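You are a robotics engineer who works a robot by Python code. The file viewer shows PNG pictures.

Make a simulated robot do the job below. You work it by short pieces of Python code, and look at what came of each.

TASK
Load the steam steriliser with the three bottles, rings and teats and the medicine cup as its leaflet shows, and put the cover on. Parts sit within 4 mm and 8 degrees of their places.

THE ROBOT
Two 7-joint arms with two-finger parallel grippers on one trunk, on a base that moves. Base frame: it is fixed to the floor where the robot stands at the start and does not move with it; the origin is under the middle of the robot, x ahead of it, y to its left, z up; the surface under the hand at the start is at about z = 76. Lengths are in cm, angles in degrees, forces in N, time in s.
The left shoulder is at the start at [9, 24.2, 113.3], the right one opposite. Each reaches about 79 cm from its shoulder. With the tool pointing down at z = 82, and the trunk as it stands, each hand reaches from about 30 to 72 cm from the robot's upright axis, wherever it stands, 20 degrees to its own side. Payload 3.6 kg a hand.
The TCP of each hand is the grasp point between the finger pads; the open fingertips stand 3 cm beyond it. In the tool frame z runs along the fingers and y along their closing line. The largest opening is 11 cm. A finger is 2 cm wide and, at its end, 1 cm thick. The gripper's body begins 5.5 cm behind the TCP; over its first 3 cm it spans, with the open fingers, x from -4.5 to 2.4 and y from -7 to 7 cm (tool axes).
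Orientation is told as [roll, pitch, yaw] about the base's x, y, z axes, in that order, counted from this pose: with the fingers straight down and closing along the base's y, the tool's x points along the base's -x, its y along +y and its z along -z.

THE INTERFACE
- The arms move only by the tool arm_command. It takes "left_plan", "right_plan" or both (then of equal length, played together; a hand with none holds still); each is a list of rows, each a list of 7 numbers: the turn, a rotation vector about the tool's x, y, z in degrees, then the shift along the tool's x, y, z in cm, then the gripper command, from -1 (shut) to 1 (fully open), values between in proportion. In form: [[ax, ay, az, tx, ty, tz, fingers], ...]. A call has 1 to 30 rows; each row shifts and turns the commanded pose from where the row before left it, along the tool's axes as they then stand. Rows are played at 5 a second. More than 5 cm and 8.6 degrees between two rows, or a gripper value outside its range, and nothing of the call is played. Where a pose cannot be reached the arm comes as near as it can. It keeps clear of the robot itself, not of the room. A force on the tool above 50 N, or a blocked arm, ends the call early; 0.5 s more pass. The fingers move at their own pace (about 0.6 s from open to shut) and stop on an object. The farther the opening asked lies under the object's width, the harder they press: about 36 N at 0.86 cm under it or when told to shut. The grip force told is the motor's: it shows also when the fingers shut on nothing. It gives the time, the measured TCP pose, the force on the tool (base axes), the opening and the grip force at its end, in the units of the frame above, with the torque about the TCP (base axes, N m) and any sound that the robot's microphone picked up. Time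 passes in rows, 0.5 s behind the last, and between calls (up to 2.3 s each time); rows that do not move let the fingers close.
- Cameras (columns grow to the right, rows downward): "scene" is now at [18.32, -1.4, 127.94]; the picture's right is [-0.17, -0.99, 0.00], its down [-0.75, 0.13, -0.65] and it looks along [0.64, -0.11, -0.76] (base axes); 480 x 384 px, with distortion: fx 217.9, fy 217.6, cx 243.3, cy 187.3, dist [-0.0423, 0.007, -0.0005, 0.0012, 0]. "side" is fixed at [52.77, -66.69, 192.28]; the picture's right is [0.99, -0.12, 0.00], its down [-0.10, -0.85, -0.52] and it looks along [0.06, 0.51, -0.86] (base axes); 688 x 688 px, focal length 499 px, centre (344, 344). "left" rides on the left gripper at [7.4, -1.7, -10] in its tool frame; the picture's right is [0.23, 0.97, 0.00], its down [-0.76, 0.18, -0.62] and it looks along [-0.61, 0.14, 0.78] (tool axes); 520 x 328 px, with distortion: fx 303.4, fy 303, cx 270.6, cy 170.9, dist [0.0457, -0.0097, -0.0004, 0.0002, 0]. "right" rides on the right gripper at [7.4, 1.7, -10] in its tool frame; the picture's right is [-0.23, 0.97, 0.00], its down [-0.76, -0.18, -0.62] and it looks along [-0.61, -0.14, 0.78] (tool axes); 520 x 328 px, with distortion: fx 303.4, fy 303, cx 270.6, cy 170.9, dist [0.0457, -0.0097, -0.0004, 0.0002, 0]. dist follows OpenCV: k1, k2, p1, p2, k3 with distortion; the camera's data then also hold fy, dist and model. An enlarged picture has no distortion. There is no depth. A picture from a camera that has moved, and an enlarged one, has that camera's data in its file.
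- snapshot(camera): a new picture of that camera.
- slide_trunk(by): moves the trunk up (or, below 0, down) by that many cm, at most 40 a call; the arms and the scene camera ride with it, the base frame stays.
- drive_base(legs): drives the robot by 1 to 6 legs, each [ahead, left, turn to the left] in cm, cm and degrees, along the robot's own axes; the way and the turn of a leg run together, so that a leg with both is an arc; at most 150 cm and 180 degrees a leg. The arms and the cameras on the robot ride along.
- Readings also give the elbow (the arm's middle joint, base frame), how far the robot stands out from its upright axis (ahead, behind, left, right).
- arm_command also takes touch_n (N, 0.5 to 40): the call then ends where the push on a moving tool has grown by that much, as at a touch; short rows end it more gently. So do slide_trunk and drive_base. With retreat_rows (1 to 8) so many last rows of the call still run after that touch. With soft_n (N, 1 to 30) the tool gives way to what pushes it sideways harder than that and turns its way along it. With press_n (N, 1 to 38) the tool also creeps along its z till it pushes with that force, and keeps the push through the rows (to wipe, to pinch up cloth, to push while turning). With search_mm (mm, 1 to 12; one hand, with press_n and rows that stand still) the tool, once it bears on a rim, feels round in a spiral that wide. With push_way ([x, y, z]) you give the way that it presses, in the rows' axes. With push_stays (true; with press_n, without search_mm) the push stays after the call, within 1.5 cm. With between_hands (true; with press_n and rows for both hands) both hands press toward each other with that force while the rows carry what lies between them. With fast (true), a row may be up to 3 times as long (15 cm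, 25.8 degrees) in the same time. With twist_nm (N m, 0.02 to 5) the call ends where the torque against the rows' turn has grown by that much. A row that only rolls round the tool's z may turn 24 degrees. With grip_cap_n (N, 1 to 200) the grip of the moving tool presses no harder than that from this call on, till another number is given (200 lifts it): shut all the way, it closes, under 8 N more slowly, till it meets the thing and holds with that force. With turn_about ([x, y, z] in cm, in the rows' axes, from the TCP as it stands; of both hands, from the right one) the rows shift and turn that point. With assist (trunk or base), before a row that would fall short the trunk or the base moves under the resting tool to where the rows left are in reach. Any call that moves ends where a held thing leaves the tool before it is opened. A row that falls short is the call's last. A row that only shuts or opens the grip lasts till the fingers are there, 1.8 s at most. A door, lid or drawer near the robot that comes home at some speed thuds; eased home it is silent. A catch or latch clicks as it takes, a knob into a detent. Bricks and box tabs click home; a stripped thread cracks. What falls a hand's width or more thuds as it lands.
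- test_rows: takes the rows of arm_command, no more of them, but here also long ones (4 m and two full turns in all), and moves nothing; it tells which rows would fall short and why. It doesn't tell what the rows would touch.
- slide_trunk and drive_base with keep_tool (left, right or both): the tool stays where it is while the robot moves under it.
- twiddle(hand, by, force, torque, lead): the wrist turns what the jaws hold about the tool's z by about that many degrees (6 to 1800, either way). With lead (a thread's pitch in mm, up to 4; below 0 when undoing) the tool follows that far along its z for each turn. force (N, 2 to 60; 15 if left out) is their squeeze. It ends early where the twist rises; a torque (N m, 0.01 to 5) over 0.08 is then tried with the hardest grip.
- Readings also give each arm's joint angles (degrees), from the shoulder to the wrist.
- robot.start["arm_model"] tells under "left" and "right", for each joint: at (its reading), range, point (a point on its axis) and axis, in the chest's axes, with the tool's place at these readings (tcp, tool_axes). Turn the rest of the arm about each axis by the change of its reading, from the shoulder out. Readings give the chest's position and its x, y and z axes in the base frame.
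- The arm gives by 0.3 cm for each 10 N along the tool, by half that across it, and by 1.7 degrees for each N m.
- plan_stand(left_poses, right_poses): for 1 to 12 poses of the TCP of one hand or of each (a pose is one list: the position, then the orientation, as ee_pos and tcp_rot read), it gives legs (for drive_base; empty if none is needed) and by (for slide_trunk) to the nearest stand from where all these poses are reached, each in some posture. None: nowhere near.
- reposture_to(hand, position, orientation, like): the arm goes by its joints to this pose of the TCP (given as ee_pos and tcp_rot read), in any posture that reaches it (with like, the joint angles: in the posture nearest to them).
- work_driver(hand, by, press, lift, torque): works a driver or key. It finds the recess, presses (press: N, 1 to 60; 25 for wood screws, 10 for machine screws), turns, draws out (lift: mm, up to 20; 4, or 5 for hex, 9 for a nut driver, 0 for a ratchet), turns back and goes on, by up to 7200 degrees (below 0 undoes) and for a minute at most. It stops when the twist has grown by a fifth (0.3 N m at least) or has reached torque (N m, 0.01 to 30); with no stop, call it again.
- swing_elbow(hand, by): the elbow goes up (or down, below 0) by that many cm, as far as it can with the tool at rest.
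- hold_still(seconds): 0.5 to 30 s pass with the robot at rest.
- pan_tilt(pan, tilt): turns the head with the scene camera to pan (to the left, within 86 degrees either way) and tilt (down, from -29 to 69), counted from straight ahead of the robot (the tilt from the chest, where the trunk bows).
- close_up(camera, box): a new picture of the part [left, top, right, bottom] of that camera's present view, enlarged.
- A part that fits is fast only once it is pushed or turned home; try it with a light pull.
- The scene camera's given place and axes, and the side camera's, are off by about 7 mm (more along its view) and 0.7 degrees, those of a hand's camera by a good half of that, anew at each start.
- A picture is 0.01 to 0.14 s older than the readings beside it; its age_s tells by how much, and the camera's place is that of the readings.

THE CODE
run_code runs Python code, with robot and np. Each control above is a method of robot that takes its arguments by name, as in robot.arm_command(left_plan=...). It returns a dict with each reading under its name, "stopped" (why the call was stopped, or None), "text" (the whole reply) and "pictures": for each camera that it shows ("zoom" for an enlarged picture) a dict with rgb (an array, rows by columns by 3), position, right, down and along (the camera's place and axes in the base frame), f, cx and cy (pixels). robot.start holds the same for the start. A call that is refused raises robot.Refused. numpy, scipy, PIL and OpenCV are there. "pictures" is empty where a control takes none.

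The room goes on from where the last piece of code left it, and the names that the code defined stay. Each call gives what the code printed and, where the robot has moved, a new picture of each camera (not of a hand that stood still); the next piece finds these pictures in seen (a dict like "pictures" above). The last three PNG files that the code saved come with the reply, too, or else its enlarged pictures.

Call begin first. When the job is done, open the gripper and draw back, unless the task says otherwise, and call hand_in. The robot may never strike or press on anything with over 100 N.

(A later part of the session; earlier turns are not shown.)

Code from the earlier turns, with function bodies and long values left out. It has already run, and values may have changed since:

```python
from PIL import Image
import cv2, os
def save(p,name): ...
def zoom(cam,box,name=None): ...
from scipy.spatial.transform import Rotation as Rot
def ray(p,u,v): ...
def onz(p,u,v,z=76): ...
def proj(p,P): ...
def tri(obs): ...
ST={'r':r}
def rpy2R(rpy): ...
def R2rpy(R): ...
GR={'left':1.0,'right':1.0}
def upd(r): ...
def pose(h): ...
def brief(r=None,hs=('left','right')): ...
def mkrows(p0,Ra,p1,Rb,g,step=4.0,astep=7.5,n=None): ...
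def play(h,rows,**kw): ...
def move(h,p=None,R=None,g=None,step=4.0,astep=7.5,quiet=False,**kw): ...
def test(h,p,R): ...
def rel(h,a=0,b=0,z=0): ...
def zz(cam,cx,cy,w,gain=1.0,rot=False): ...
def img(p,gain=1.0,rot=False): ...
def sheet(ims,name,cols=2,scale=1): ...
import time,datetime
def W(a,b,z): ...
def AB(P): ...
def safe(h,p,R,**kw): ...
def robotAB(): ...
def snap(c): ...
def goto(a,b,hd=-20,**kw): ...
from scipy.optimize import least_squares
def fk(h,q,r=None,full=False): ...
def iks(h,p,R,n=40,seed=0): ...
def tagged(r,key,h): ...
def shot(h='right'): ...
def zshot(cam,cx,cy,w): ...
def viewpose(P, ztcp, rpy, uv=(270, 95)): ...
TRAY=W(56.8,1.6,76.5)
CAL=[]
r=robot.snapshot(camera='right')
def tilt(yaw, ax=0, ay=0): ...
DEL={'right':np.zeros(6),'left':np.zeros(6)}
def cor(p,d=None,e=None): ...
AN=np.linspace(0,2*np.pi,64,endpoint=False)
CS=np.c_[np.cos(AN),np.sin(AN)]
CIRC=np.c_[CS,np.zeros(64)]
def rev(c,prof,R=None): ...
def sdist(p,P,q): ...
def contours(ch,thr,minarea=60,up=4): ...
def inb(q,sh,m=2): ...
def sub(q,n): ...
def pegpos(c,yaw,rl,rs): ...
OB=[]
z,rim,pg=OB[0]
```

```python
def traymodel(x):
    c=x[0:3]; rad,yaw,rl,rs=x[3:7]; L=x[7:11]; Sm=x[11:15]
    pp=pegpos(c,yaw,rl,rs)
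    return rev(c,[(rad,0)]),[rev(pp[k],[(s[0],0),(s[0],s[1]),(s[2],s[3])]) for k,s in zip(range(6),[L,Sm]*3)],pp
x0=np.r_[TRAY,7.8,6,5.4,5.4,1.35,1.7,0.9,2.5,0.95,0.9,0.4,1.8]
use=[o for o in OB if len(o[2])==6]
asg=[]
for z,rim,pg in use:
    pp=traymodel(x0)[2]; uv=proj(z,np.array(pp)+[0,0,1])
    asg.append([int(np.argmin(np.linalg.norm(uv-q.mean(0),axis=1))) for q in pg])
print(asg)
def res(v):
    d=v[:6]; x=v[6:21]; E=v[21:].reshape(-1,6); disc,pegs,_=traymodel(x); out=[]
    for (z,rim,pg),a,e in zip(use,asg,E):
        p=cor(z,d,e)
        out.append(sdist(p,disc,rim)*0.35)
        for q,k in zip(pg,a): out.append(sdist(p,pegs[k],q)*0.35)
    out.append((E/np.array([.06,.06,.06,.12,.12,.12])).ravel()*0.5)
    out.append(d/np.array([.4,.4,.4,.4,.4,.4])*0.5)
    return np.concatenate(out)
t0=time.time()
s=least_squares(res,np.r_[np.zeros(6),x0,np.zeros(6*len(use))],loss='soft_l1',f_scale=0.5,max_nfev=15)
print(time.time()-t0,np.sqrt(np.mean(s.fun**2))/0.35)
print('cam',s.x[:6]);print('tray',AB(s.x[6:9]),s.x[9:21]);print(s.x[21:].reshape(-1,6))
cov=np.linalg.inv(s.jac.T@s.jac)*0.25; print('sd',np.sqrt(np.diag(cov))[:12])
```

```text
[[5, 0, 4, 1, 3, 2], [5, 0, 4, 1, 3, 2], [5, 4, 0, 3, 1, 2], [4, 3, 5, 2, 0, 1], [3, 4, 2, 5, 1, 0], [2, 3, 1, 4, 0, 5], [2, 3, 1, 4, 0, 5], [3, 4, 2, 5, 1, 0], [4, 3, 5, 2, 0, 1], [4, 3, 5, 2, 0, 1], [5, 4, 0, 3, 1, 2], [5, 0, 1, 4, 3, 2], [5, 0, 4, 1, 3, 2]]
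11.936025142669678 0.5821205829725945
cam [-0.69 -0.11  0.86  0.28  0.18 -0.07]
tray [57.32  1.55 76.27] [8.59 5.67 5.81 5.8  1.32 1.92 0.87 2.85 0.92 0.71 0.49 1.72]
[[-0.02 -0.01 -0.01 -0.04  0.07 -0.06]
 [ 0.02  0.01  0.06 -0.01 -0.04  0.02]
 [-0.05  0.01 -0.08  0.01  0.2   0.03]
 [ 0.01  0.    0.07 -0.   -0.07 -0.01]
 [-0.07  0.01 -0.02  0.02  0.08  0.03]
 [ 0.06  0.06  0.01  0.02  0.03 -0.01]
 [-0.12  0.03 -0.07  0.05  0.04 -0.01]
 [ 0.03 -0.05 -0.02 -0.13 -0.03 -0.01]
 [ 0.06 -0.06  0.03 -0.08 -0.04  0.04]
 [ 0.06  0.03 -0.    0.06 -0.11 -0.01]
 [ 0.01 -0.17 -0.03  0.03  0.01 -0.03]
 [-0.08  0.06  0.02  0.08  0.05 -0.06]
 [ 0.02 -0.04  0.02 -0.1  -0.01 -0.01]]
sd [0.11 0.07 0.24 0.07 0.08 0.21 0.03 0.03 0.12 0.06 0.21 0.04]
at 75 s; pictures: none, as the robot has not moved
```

```python
DEL['right']=s.x[:6].copy(); TRM=s.x[6:21].copy(); TRAY=TRM[:3].copy()
def overlay(p,sets,gain=1.3,scale=2,cols=((255,0,0),(255,255,0),(0,128,255),(255,0,255))):
    a=cv2.resize(img(p,gain),None,fx=scale,fy=scale,interpolation=cv2.INTER_CUBIC).copy(); q=cor(p)
    for i,P in enumerate(sets):
        for u,v in proj(q,P):
            if abs(u)<5000 and abs(v)<5000: cv2.circle(a,(int(u*scale),int(v*scale)),1,cols[i%len(cols)],-1)
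    return a
p=shot(); tp,R=p['T']
fing=np.array([[x,y,z] for x in(-1,1) for y in(-5.5,5.5) for z in np.arange(-3,3.01,0.5)]+[[x,y,3] for x in np.arange(-1,1.01,.25) for y in (-5.5,5.5,-6.5,6.5)])
Image.fromarray(overlay(p,[fing@R.T+tp],gain=1.8)).save('z1.png')
BASE=W(49.5,40,80)
VB=[]
for yaw,z in [(-20,104),(30,104),(-70,104)]:
    tp=viewpose(BASE,z,[0,0,yaw],uv=(275,105)); t=test('right',tp,[0,0,yaw])
    if not t.startswith('every'): print(yaw,z,t); continue
    move('right',tp,[0,0,yaw],quiet=True); upd(robot.hold_still(seconds=0.5))
    p=shot(); u,v=proj(cor(p),BASE+[0,0,2])[0]; zp=zshot('right',u,v,340)
    u,v=proj(cor(p),BASE+[0,0,12.5])[0]; zk=zshot('right',u,v,100)
    VB.append((p,zp,zk)); print(yaw,z,AB(pose('right')[0]),ST['r']['right_joint angles'])
sheet([img(c[k],1.3) for c in VB for k in (1,2)],'z2.png',cols=2,scale=1.3)
```

```text
-20 104 [ 40.23  41.21 104.07] [129.5, -13.8, -91.6, 86.0, -94.8, 101.4, -113.4]
30 104 [ 42.42  34.02 103.94] [128.9, -0.1, -93.1, 99.0, -94.8, 99.6, -163.7]
-70 104 right hand would fall short: row 13, 14 (row 13: joint 2 at its end (1 is at the shoulder); short by 0.9 cm and 6.0 degrees; no clear posture reaches the last pose from here; it does with the base 7.1 cm ahead and 7.1 to the left; it does with the tool turned by [14.0, 5.0, 0.0] degrees about the base axes; with assist the robot looks for a place from which the rows are in reach)
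at 79 s; pictures: scene, right, side, z1.png, z2.png
```

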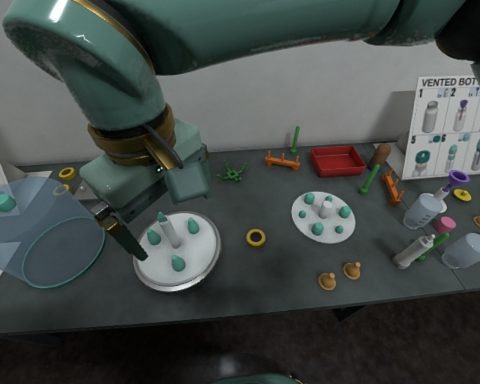

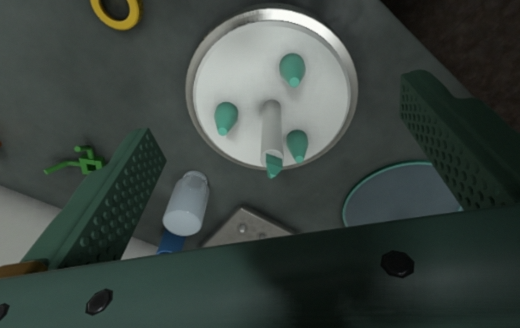

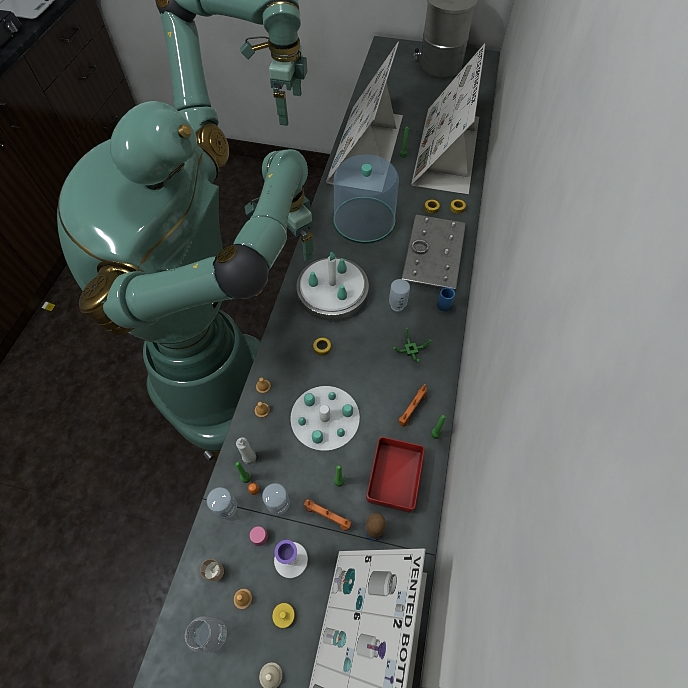

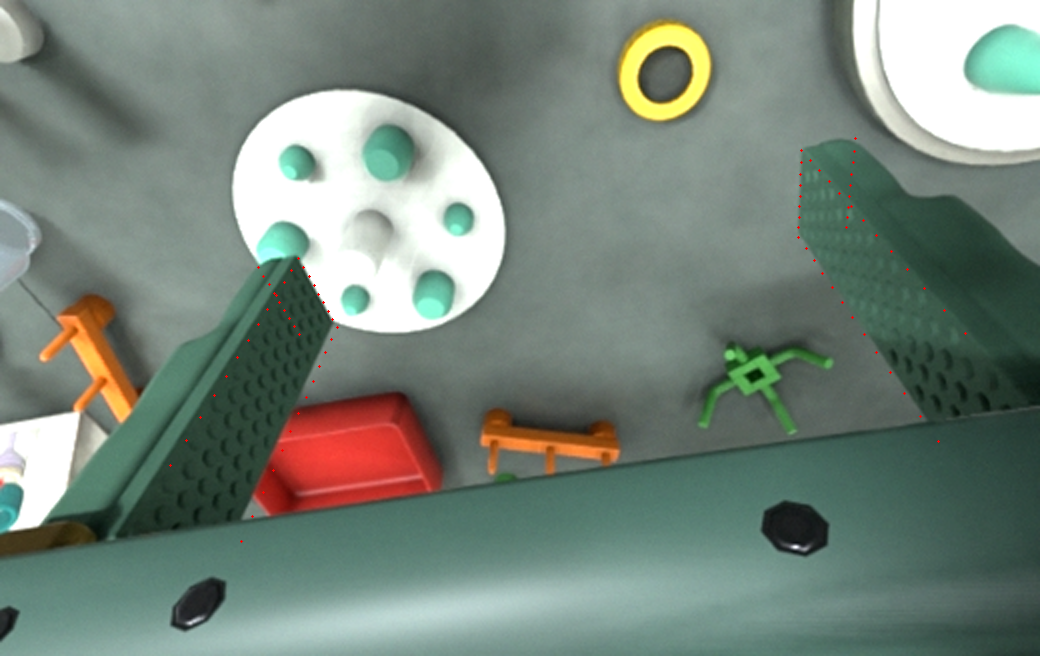

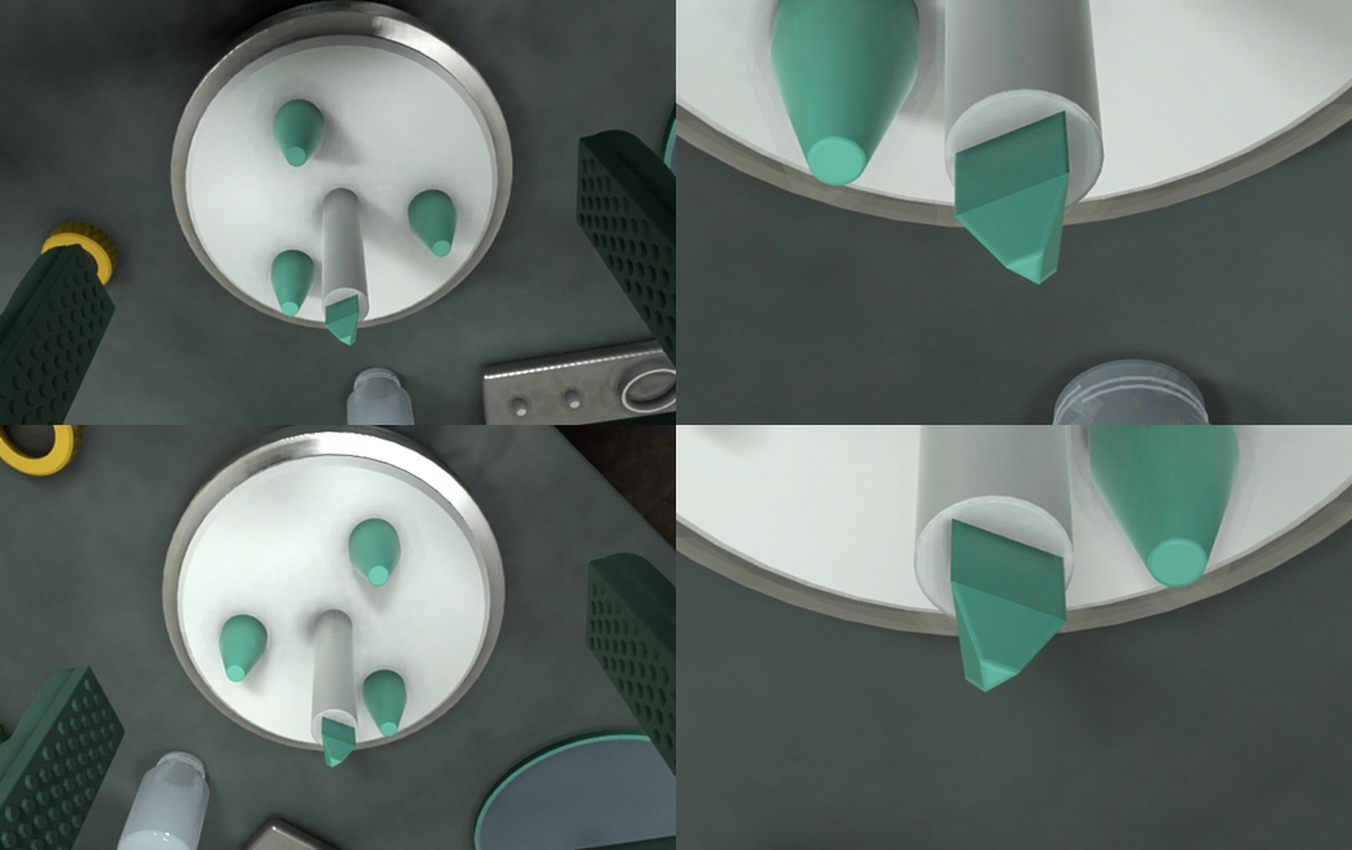

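```python
safe('right',W(44,15,105),[0,0,-20])
goto(10,56)
print(AB(pose('right')[0]))
VB2=[]
for yaw,z in [(-20,104),(-70,104),(-120,104),(-170,104)]:
    tp=viewpose(BASE,z,[0,0,yaw],uv=(275,100)); t=test('right',tp,[0,0,yaw])
    if not t.startswith('every'): print(yaw,z,t); continue
    move('right',tp,[0,0,yaw],quiet=True); upd(robot.hold_still(seconds=0.5))
    p=shot(); u,v=proj(cor(p),BASE+[0,0,2])[0]; zp=zshot('right',u,v,340)
    u,v=proj(cor(p),BASE+[0,0,12.5])[0]; zk=zshot('right',u,v,100)
    VB2.append((p,zp,zk)); print(yaw,z,AB(pose('right')[0]),ST['r']['right_joint angles'])
sheet([img(c[k],1.3) for c in VB2 for k in (1,2)],'z2.png',cols=2,scale=1.0)
```

```text
t 81.2 stopped: None base [13.99, 22.91, -19.8]
  right [46.63, -0.89, 105.04] [0.2, 0.1, -20.0] F [-0.3, -0.5, 0.7] T [-0.01, -0.01, 0.01] w 10.98 g 0.1 q [132.1, 35.1, -96.3, 122.5, -96.6, 104.5, -127.6]
  >> right joints allow a turn about the tool's z of: [330.0, -40.0]
drive [ 4.8 29.7 -0.2] -> (array([ 9.83, 55.7 ]), -19.8) None
[ 48.76  44.48 105.09]
-20 104 [ 40.8   41.47 103.85] [132.3, 42.6, -90.9, 140.4, -93.4, 103.4, -116.0]
-70 104 [ 45.1   47.35 104.14] [128.8, 29.7, -91.3, 127.1, -97.4, 103.9, -65.8]
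-120 104 [ 52.43  48.28 103.95] [126.5, 26.9, -95.4, 112.0, -101.1, 105.9, -30.0]
-170 104 [ 57.83  43.   103.92] [125.0, 33.6, -97.3, 105.4, -105.6, 109.4, 5.3]
at 93 s; pictures: scene, right, left, side, z2.png
```

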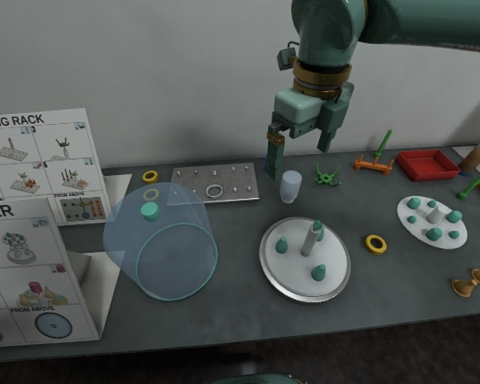

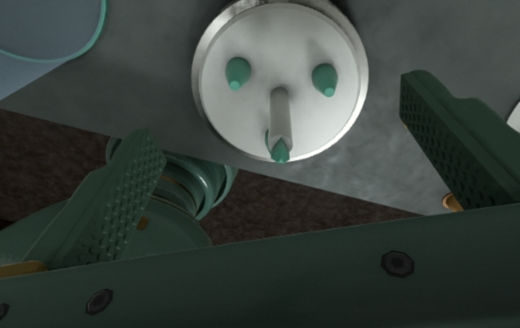

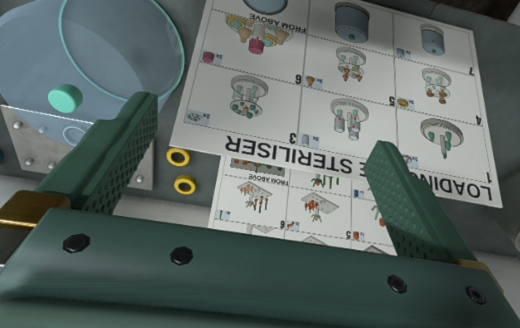

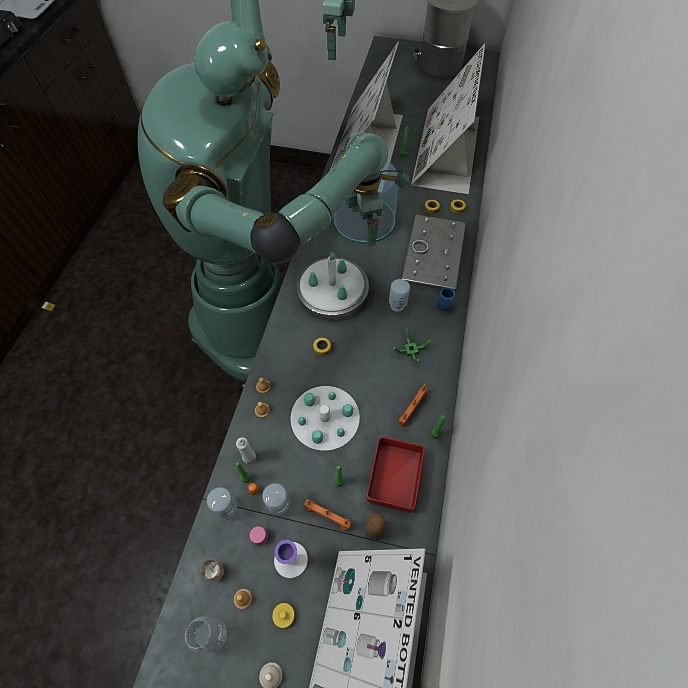

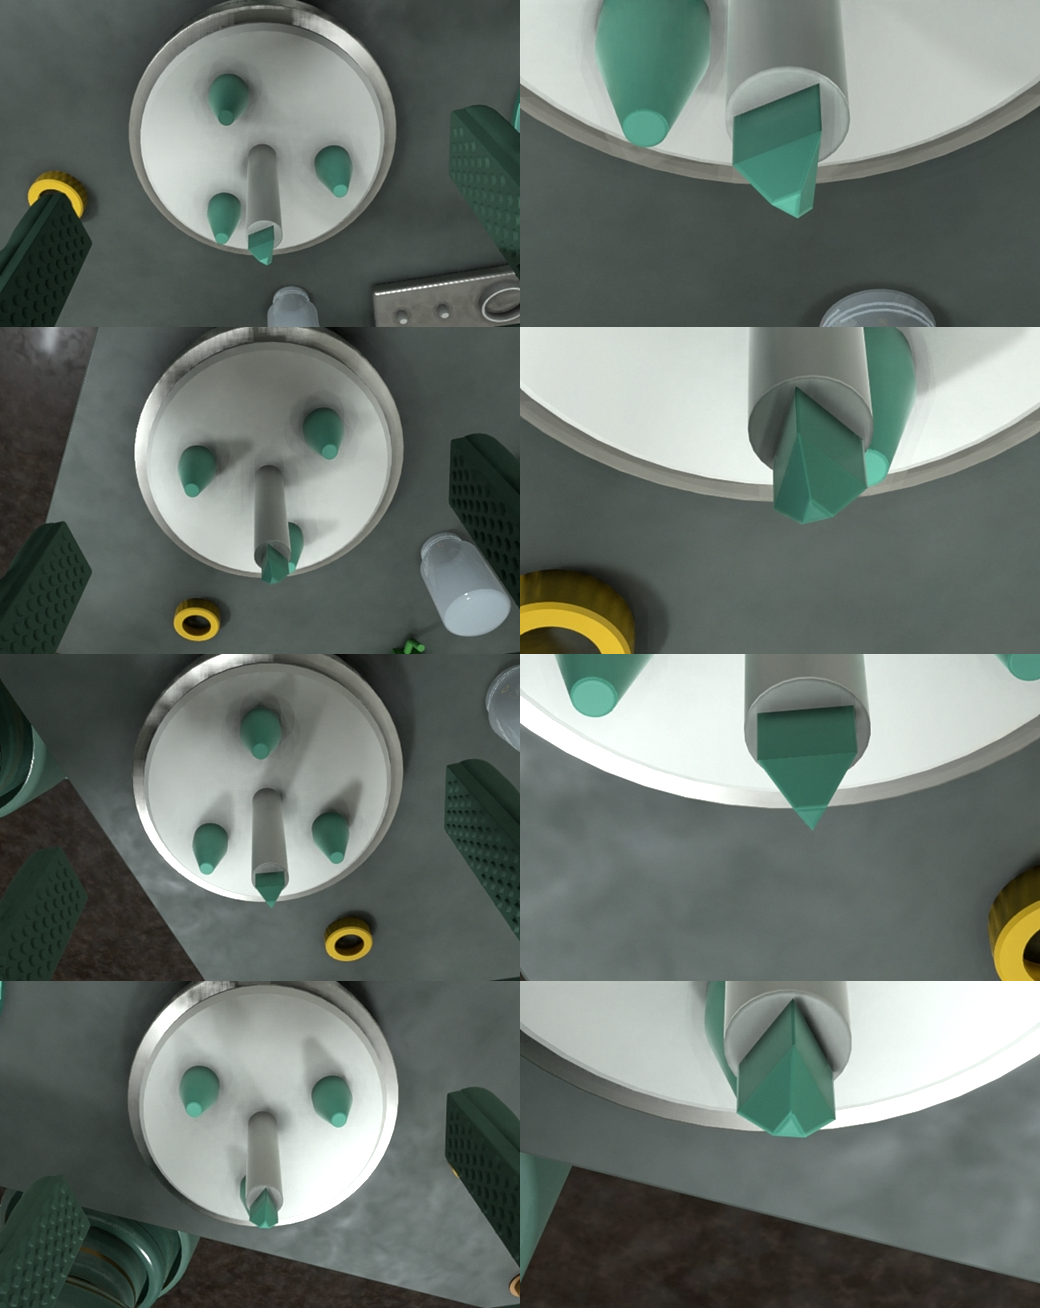

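```python
def teal(z,minarea=150,thr=0.13):
    a=cv2.GaussianBlur(np.asarray(z['rgb']).astype(np.float32),(0,0),0.6)
    ch=(a[...,1]-a[...,0])/(a[...,1]+a[...,0]+1)
    return contours(ch,thr,minarea)
def conepos(x): return [x[:3]+x[4]*np.array([np.cos(np.radians(x[3]+120*k)),np.sin(np.radians(x[3]+120*k)),0]) for k in range(3)]
def conemodel(x): return [rev(c,[(x[5],0),(x[5],x[6]),(x[7],x[8])]) for c in conepos(x)]
z=cor(VB2[2][1])
for q in teal(z):
    X=onz(z,*q.mean(0),82)-BASE; print(np.hypot(X[0],X[1]),np.degrees(np.arctan2(X[1],X[0])),cv2.contourArea(q.astype(np.float32)))
def match(p,sets,conts,tol=8,areatol=0.25):
    out=[]
    for k,P in enumerate(sets):
        hull=cv2.convexHull(proj(p,P).astype(np.float32)); A=cv2.contourArea(hull); M=cv2.moments(hull); c=np.array([M['m10'],M['m01']])/M['m00']
        for q in conts:
            m=cv2.moments(q.astype(np.float32)); cq=np.array([m['m10'],m['m01']])/m['m00']
            if np.linalg.norm(cq-c)<tol and abs(m['m00']/A-1)<areatol: out.append((k,sub(q,40)))
    return out
def fitbase(views,x0,free=range(9),tol=18):
    free=list(free); ps=[cor(v) for v in views]
    ms=[match(p,conemodel(x0),teal(p),tol,0.35) for p in ps]
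    def res(v):
        x=x0.copy(); x[free]=v; M=conemodel(x)
        return np.concatenate([sdist(p,M[k],q) for p,m in zip(ps,ms) for k,q in m])
    s=least_squares(res,x0[free],loss='soft_l1',f_scale=1.0); x=x0.copy(); x[free]=s.x
    print('n',[len(m) for m in ms],'rms px',np.sqrt(np.mean(s.fun**2)).round(2),AB(x[:3]),x[3:]); return x
xb=np.r_[BASE,48,5.3,1.4,1.5,0.5,4.5]
xb=fitbase([v[1] for v in VB2],xb); xb=fitbase([v[1] for v in VB2],xb)
for v in VB+VB2: fitbase([v[1]],xb,free=[0,1,3])
```

```text
6.250361011546713 -124.77414127248267 707.4375
21.57494208936418 164.61466054899796 8276.4375
4.663726087868506 171.10551420598927 1211.46875
5.578118838642561 -59.27699445223368 1315.25
17.385636107714486 -49.60599227696328 8641.34375
6.001945333571058 47.98565679676172 1501.96875
16.949873112198986 121.43103368489402 4491.65625
n [3, 2, 3, 2] rms px 0.49 [50.08 40.07 80.07] [53.14  5.4   1.28  1.05  0.47  4.5 ]
n [3, 3, 3, 2] rms px 2.87 [50.08 40.07 80.07] [53.1   5.4   1.28  1.03  0.47  4.52]
n [3] rms px 0.28 [50.11 40.05 80.07] [53.11  5.4   1.28  1.03  0.47  4.52]
n [3] rms px 0.31 [49.97 40.02 80.07] [53.15  5.4   1.28  1.03  0.47  4.52]
n [3] rms px 0.21 [50.08 40.05 80.07] [53.27  5.4   1.28  1.03  0.47  4.52]
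n [3] rms px 5.48 [50.1  40.1  80.07] [52.82  5.4   1.28  1.03  0.47  4.52]
n [3] rms px 0.39 [50.06 40.1  80.07] [53.12  5.4   1.28  1.03  0.47  4.52]
n [2] rms px 0.31 [50.07 40.04 80.07] [53.33  5.4   1.28  1.03  0.47  4.52]
at 93 s; pictures: none, as the robot has not moved
```

```python
XB=xb.copy(); BASE=XB[:3].copy(); CONES=conepos(XB)
for c in CONES: print('cone',AB(c))
# key corners
obs=[(0,'b',(214,117)),(0,'b',(300,85)),(0,'m',(214,165)),(0,'m',(302,131)),(0,'t',(278,218)),(2,'b',(238,60)),(2,'b',(334,52)),(2,'m',(239,107)),(2,'m',(336,100)),(2,'t',(292,175)),(3,'b',(273,19)),(1,'b',(277,59)),(3,'m',(218,125)),(3,'m',(314,125))]
def keypts(x,l):
    r,z={'b':(x[3],x[4]),'m':(x[3],x[5]),'t':(x[6],x[7])}[l]
    return np.array([[x[0]+r*np.cos(np.radians(x[2]+120*k)),x[1]+r*np.sin(np.radians(x[2]+120*k)),z] for k in range(3)])
def res(x):
    o=[]
    for i,l,uv in obs:
        d=proj(cor(VB2[i][2]),keypts(x,l))-uv; o.append(d[np.argmin(np.linalg.norm(d,axis=1))])
    return np.concatenate(o)
s=least_squares(res,[BASE[0],BASE[1],113,1.1,91,92.3,0.35,93.5]); print(AB([*s.x[:2],0]),s.x[2:],np.sqrt(np.mean(s.fun**2)))
KEY=s.x.copy()
def views(P,yaws,ztcp,w=160,uv=(275,100)):
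    out=[]
    for yaw in yaws:
        tp=viewpose(P,ztcp,[0,0,yaw],uv=uv); t=test('right',tp,[0,0,yaw])
        if not t.startswith('every'): print(yaw,t); continue
        move('right',tp,[0,0,yaw],quiet=True); upd(robot.hold_still(seconds=0.5))
        p=shot(); u,v=proj(cor(p),P)[0]; out.append(zshot('right',u,v,w)); print('view',yaw,AB(pose('right')[0]))
    return out
B1=W(68.4,38.9,81)
V1=views(B1,[-90,-20],102,w=220)
sheet([img(v,1.4) for v in V1],'z1.png',scale=1.5)
```

```text
cone [51.65 45.24 80.07]
cone [44.82 38.85 80.07]
cone [53.77 36.13 80.07]
[50.1  40.07  0.  ] [113.9    0.92  90.48  91.8    0.09  93.28] 2.6428122375101193
view -90 [ 66.83  46.14 102.14]
view -20 [ 61.07  39.94 101.93]
at 99 s; pictures: scene, right, side, z1.png
```

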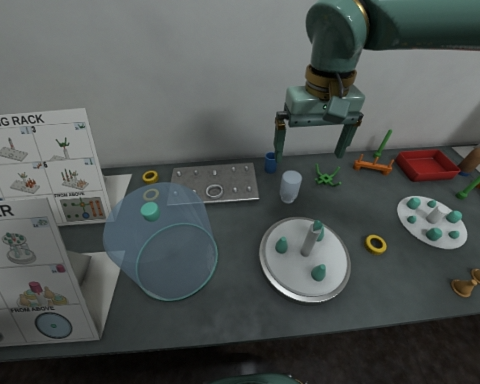

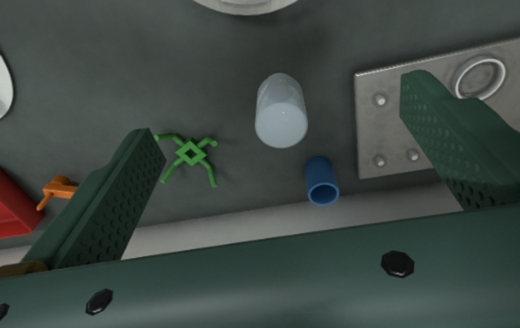

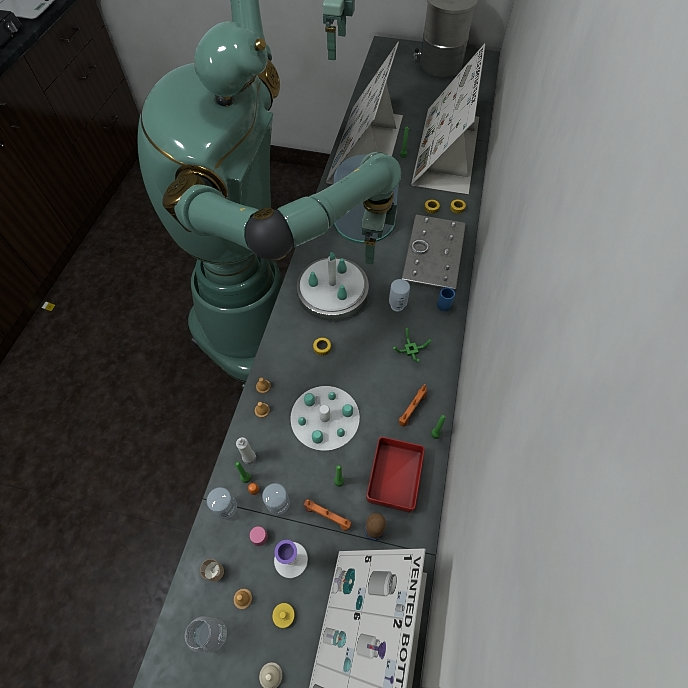

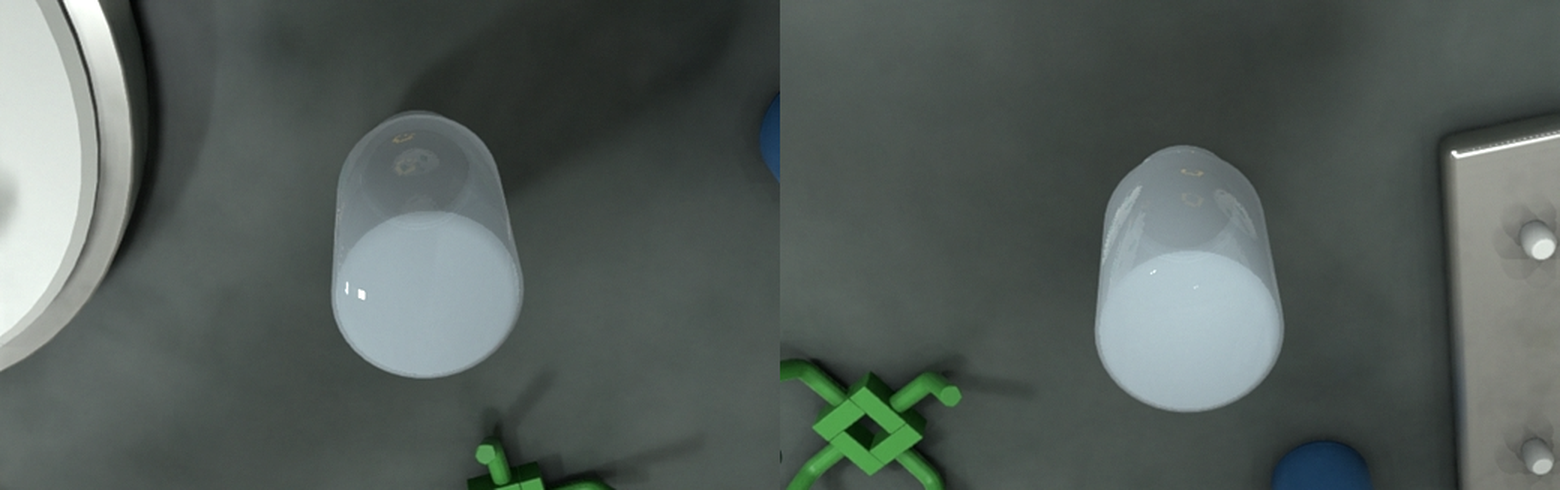

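```python
from scipy.ndimage import map_coordinates, gaussian_filter1d
def chan(p,kind):
    a=cv2.GaussianBlur(np.asarray(p['rgb']).astype(np.float32),(0,0),0.8); r,g,b=a[...,0],a[...,1],a[...,2]
    return {'blue':2*b-g-0.3*r,'teal':(g-r)/(g+r+8)*300,'yellow':(r-b)/(r+b+8)*200,'pink':(r-g)/(r+g+8)*300,'bright':r}[kind]
def outline(p,P,n=60):
    h=cv2.convexHull(proj(p,P).astype(np.float32))[:,0,:].astype(float); h=np.vstack([h,h[:1]])
    L=np.r_[0,np.cumsum(np.linalg.norm(np.diff(h,axis=0),axis=1))]
    def at(s): s=s%L[-1]; return np.c_[np.interp(s,L,h[:,0]),np.interp(s,L,h[:,1])]
    s=np.linspace(0,L[-1],n,endpoint=False); q=at(s); t=at(s+2)-at(s-2); t/=np.linalg.norm(t,axis=1)[:,None]
    nn=np.c_[t[:,1],-t[:,0]]; nn*=np.sign(((q-q.mean(0))*nn).sum(1))[:,None]
    return q,nn
def edges(p,ch,P,w,sign=1,ming=1.5,n=60):
    q,nn=outline(p,P,n); ts=np.arange(-w,w+.01,0.25); out=[]
    for a,b in zip(q,nn):
        xy=a+ts[:,None]*b
        if xy.min()<1 or xy[:,0].max()>ch.shape[1]-1 or xy[:,1].max()>ch.shape[0]-1: continue
        v=map_coordinates(ch,[xy[:,1]-.5,xy[:,0]-.5],order=1); g=-gaussian_filter1d(v,2,order=1,mode='nearest')*4
        g=np.abs(g) if sign==0 else g*sign
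        i=np.argmax(g)
        if g[i]>ming and 1<i<len(ts)-2: out.append(xy[i])
    return np.array(out).reshape(-1,2)
def efit(vs,model,x0,free,kind,ws=(25,12,6,4),sign=1,show='z1.png',ming=1.5,gain=1.4):
    ps=[cor(v) for v in vs]; chs=[chan(p,kind) for p in ps]; x=np.array(x0,float); free=list(free)
    for w in ws:
        E=[[edges(p,ch,P,w,sign,ming) for P in model(x)] for p,ch in zip(ps,chs)]
        def res(v):
            y=x.copy(); y[free]=v; M=model(y)
            return np.concatenate([sdist(p,P,q) for p,e in zip(ps,E) for P,q in zip(M,e) if len(q)])
        s=least_squares(res,x[free],loss='cauchy',f_scale=max(0.7,w/8)); x[free]=s.x
    print('fit',AB(x[:3]),x[3:],'median px',np.median(np.abs(s.fun)).round(2),'n',len(s.fun))
    if show:
        ims=[]
        for p,e in zip(ps,E):
            a=cv2.resize(img(p,gain),None,fx=1.5,fy=1.5).copy()
            for P,q in zip(model(x),e):
                for u,v in outline(p,P,90)[0]: cv2.circle(a,(int(u*1.5),int(v*1.5)),1,(255,0,0),-1)
            ims.append(a)
        sheet(ims,show,cols=2 if len(ims)>1 else 1)
    return x
def bottlemodel(x): return [rev(x[:3],[(x[6],0),(x[3],x[5]),(x[3],x[4]-0.45),(x[3]-0.12,x[4]-0.15),(x[3]-0.45,x[4])])]
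xo=np.r_[W(68.7,38.9,76),2.5,9.5,2.5,1.6]
xo=efit(V1+[VB2[1][1]],bottlemodel,xo,[0,1,4],'blue',ws=(25,12),show=None)
xo=efit(V1+[VB2[1][1]],bottlemodel,xo,[0,1,3,4,5,6],'blue',ws=(10,6,4))
```

```text
fit [69.23 39.31 76.  ] [2.5  9.47 2.5  1.6 ] median px 1.19 n 177
fit [69.33 39.2  76.  ] [2.6  9.16 2.06 2.01] median px 0.34 n 180
at 99 s; pictures: z1.png
```

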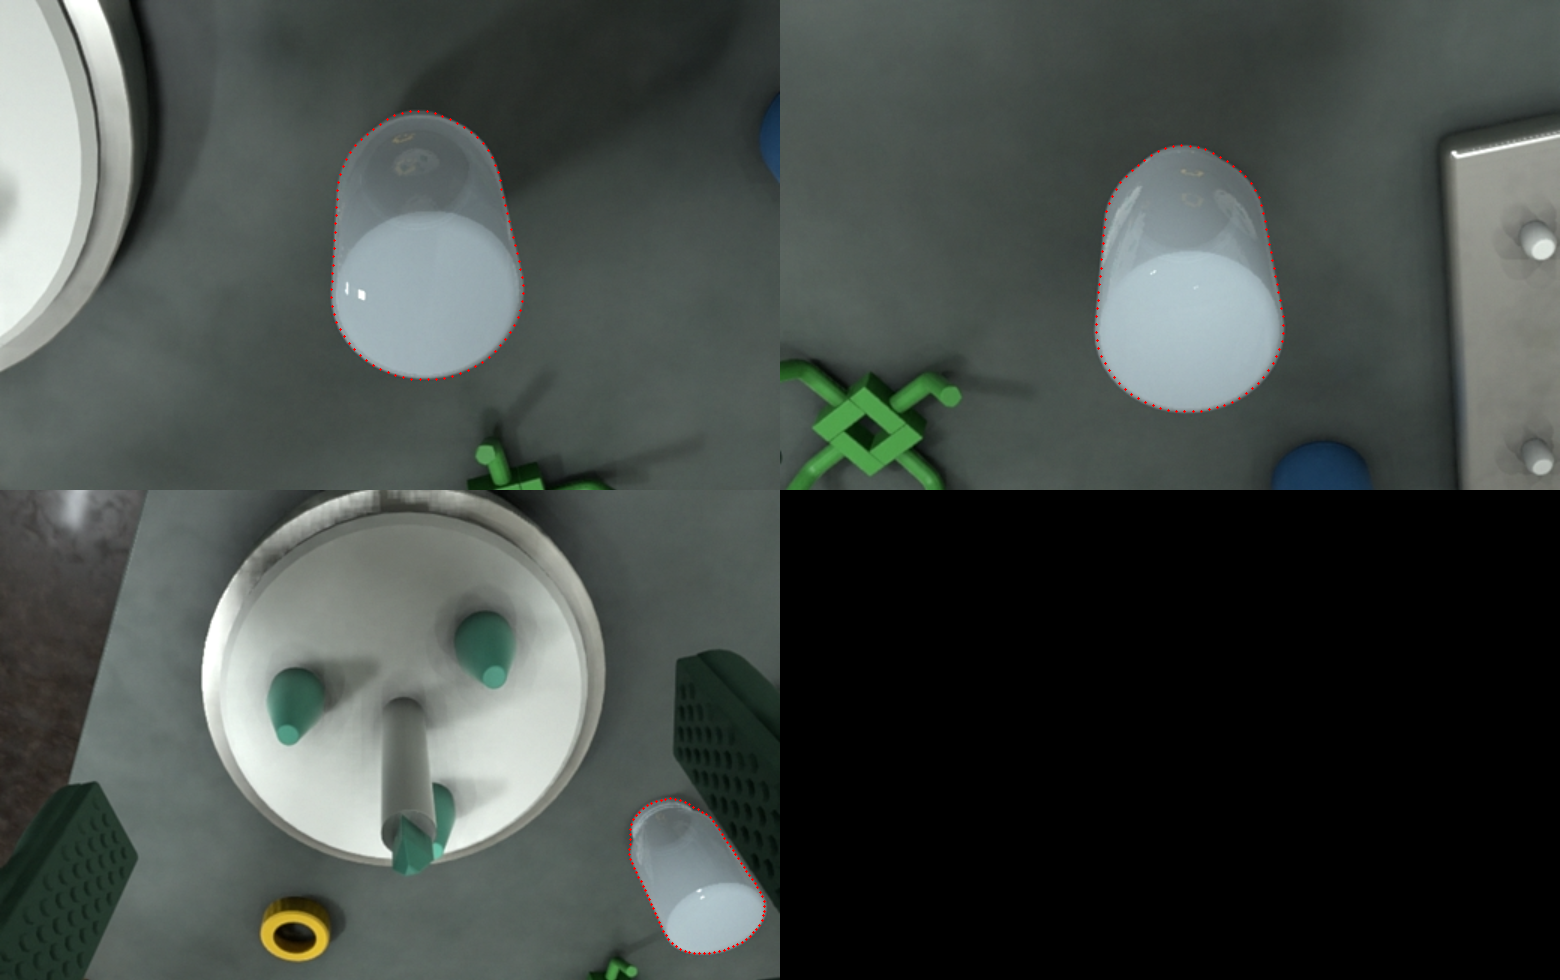

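```python
XBOT=xo.copy()
def gw(w): return float(np.clip(w/5.5-1,-1,1))
def perr(h,p,R):
    p0,Ra=pose(h)
    if np.array(R).shape==(3,): R=rpy2R(R)
    return np.array(p)-p0,np.degrees(Rot.from_matrix(R@Ra.T).as_rotvec())
def fine(h,p,R,g=None,tol=0.12,atol=0.45,**kw):
    r=safe(h,p,R,g=g,quiet=True,**kw)
    if r['stopped']: brief(r,(h,)); raise RuntimeError('stopped')
    for i in range(3):
        upd(robot.hold_still(seconds=0.5)); e,a=perr(h,p,R)
        if np.linalg.norm(e)<tol and np.linalg.norm(a)<atol: break
        if i<2: move(h,p,R,quiet=True)
    print('at',AB(pose(h)[0]),ST['r'][h+'_tcp_rot'],'err',e,a,'w',ST['r'][h+'_width'])
def down(h,dz,touch=4,step=0.5,**kw):
    p0,R=pose(h); n=max(1,int(np.ceil(abs(dz)/step)))
    t=R.T@np.array([0,0,-dz/n]); rows=[[0,0,0,*map(float,t),GR[h]]]*n
    r=play(h,rows,touch_n=touch,**kw); 
    print('down',dz,'->',AB(pose(h)[0]),'F',r[h+'_ft_force'],'stopped:',r['stopped']); return r
def grip(h,g,cap=None,n=3):
    GR[h]=g; kw={} if cap is None else {'grip_cap_n':cap}
    r=play(h,[[0,0,0,0,0,0,g]]*n,**kw); print('grip w',r[h+'_width'],'force',r[h+'_gripper_force'],'F',r[h+'_ft_force'],r['stopped']); return r
def up(h,dz,step=2.0,**kw):
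    p0,R=pose(h); r=play(h,mkrows(p0,R,p0+[0,0,dz],R,GR[h],step=step),**kw); brief(r,(h,)); return r
P=xo[:3].copy()
print(test('right',[P[0],P[1],85],[0,0,-50]))
fine('right',[P[0],P[1],91],[0,0,-50],g=gw(7.4))
r=down('right',6.0)
brief(r,('right',))
```

```text
every row is in reach
at [69.29 39.18 91.07] [-0.2, 0.1, -50.1] err [ 0.05  0.   -0.07] [ 0.05 -0.22  0.1 ] w 7.39
down 6.0 -> [69.36 39.21 85.1 ] F [-0.3, -0.8, -0.2] stopped: None
t 105.4 stopped: None base [28.28, 48.97, -19.8]
  right [78.59, 13.12, 85.1] [-0.1, 0.2, -50.2] F [-0.3, -0.8, -0.2] T [-0.03, -0.02, -0.02] w 7.39 g 0.1 q [106.7, 25.7, -111.7, 76.8, -106.1, 85.4, -125.6]
  >> right joints allow a turn about the tool's z of: [320.0, -40.0]
at 105 s; pictures: scene, right, side
```

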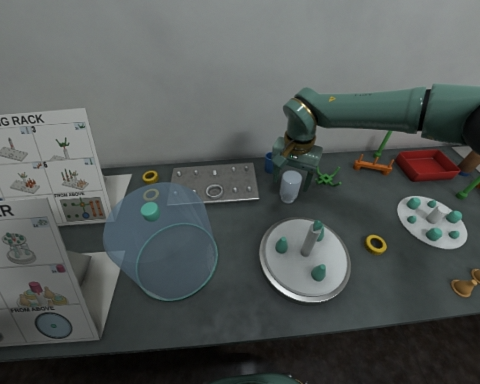

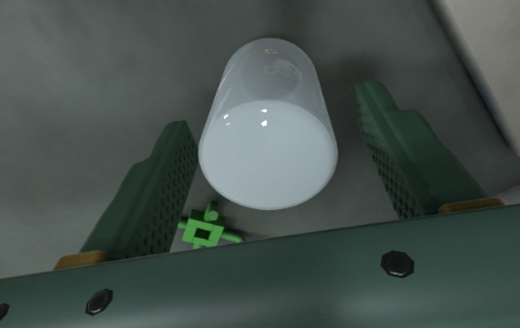

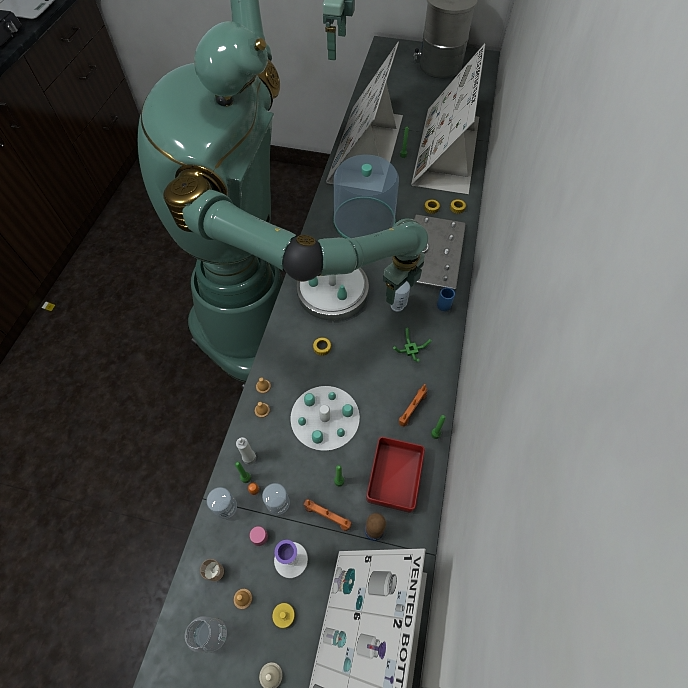

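```python
def inhand(v,x):
    tp,R=v['T']; return R.T@(x[:3]-tp)
v=zshot('right',270,125,330); x=efit([v],bottlemodel,XBOT,[0,1],'blue',ws=(8,4),show=None); print('in tool',inhand(v,x))
grip('right',-1,cap=12,n=3)
up('right',3,step=1.0)
up('right',17,step=2.5)
upd(robot.hold_still(seconds=0.5))
def botmodel2(x):
    R=Rot.from_rotvec(np.radians([x[7],x[8],0])).as_matrix()
    return [rev(x[:3],[(x[6],-x[4]),(x[3],x[5]-x[4]),(x[3],-0.45),(x[3]-0.12,-0.15),(x[3]-0.45,0)],R)]
def heldbottle():
    v=zshot('right',270,125,330); tp,R=v['T']
    x=np.r_[tp,XBOT[3:],0,0]; x=efit([v],botmodel2,x,[0,1,2,7,8],'blue',ws=(10,5,3),sign=0)
    Rb=Rot.from_rotvec(np.radians([x[7],x[8],0])).as_matrix(); neck=x[:3]+Rb@[0,0,-x[4]]
    print('top in tool',inhand(v,x),'neck in tool',inhand(v,neck)); return inhand(v,x),inhand(v,neck)
top,neck=heldbottle()
```

```text
fit [69.47 39.23 76.  ] [2.6  9.16 2.06 2.01] median px 0.39 n 60
in tool [-0.12  0.09  9.1 ]
grip w 5.14 force 11.0 F [-0.2, 0.0, 2.3] None
t 109.0 stopped: None base [28.28, 48.97, -19.8]
  right [78.66, 13.11, 87.98] [-0.4, 0.3, -49.7] F [-0.4, 0.8, 0.2] T [0.02, -0.01, 0.01] w 5.14 g 10.9 q [110.2, 26.3, -111.5, 78.1, -104.9, 88.6, -127.3]
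  >> right joints allow a turn about the tool's z of: [320.0, -40.0]
t 110.9 stopped: None base [28.28, 48.97, -19.8]
  right [78.43, 13.01, 105.05] [-0.4, 0.3, -49.6] F [0.3, 0.2, -0.5] T [-0.02, 0.03, 0.0] w 5.14 g 10.6 q [128.7, 24.6, -110.9, 73.5, -99.0, 107.8, -140.5]
  >> right joints allow a turn about the tool's z of: [320.0, -30.0]
fit [ 69.14  39.3  105.26] [ 2.6   9.16  2.06  2.01 -0.69 -0.56] median px 0.42 n 60
top in tool [ 0.2   0.16 -0.21] neck in tool [0.01 0.22 8.95]
at 111 s; pictures: scene, right, side, z1.png
```

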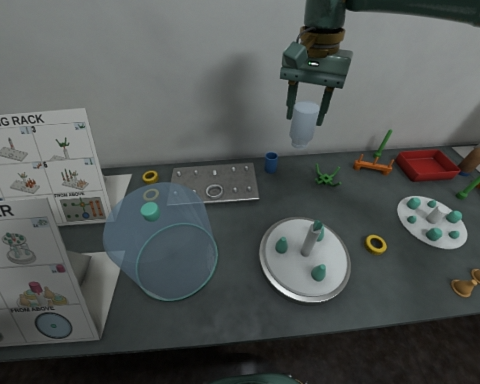

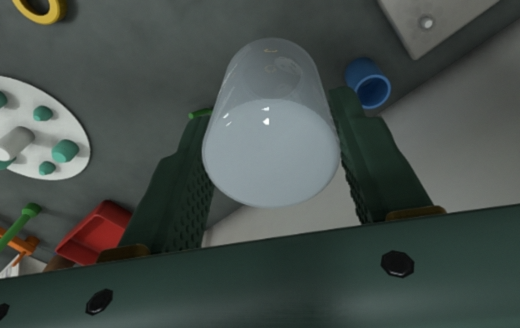

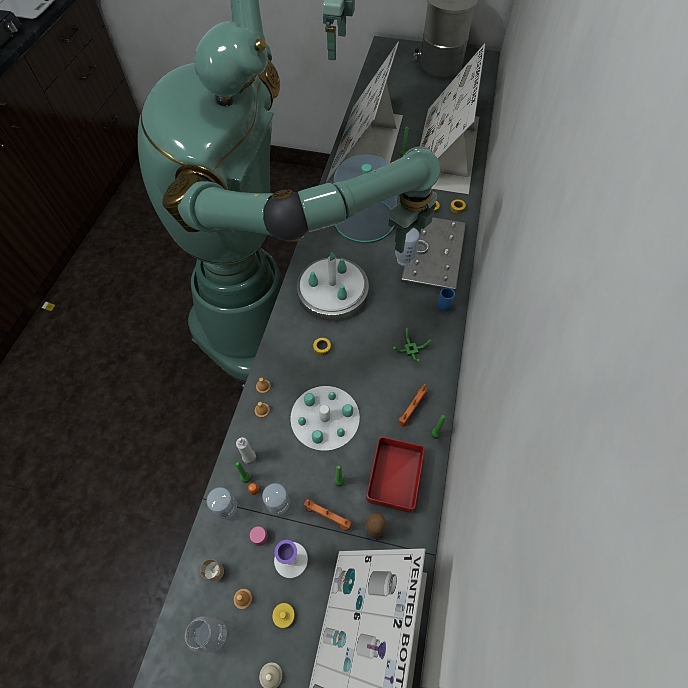

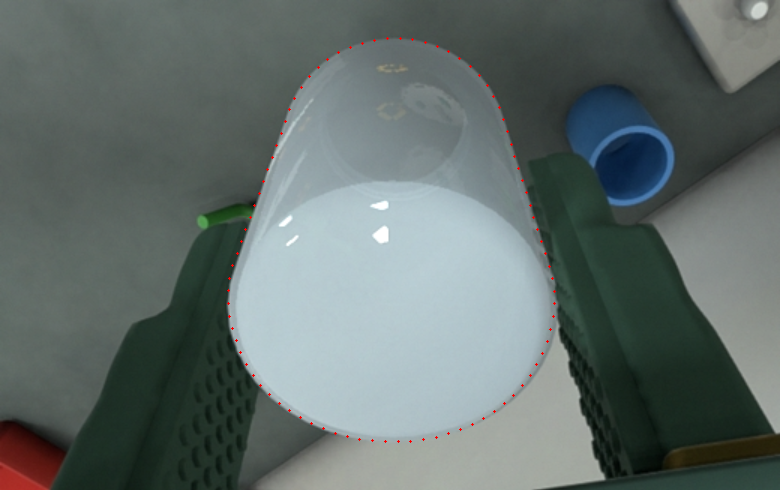

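```python
def over(target,off,yaw,ztcp):
    R=rpy2R([0,0,yaw]); p=np.array(target)-R@np.array([off[0],off[1],0]); p[2]=ztcp; return p
yaw=-112; off=np.array([0.05,0.18])
safe('right',over(CONES[0],off,yaw,105),[0,0,yaw],step=3,quiet=True)
fine('right',over(CONES[0],off,yaw,94.5),[0,0,yaw],step=2)
def look(P,cams=('scene','side'),ws=(80,115),name='z1.png',gain=1.4):
    ims=[]
    for c,w in zip(cams,ws):
        p=shot(c); u,v=proj(cor(p),P)[0]; ims.append(zshot(c,u,v,w))
    sheet([img(i,gain) for i in ims],name,cols=len(ims)); return ims
_=look(BASE+[0,0,6])
```

```text
at [51.41 45.22 94.47] [0.0, 0.1, -111.8] err [ 0.04 -0.04  0.03] [-0.09  0.04 -0.2 ] w 5.14
at 117 s; pictures: scene, right, side, z1.png
```

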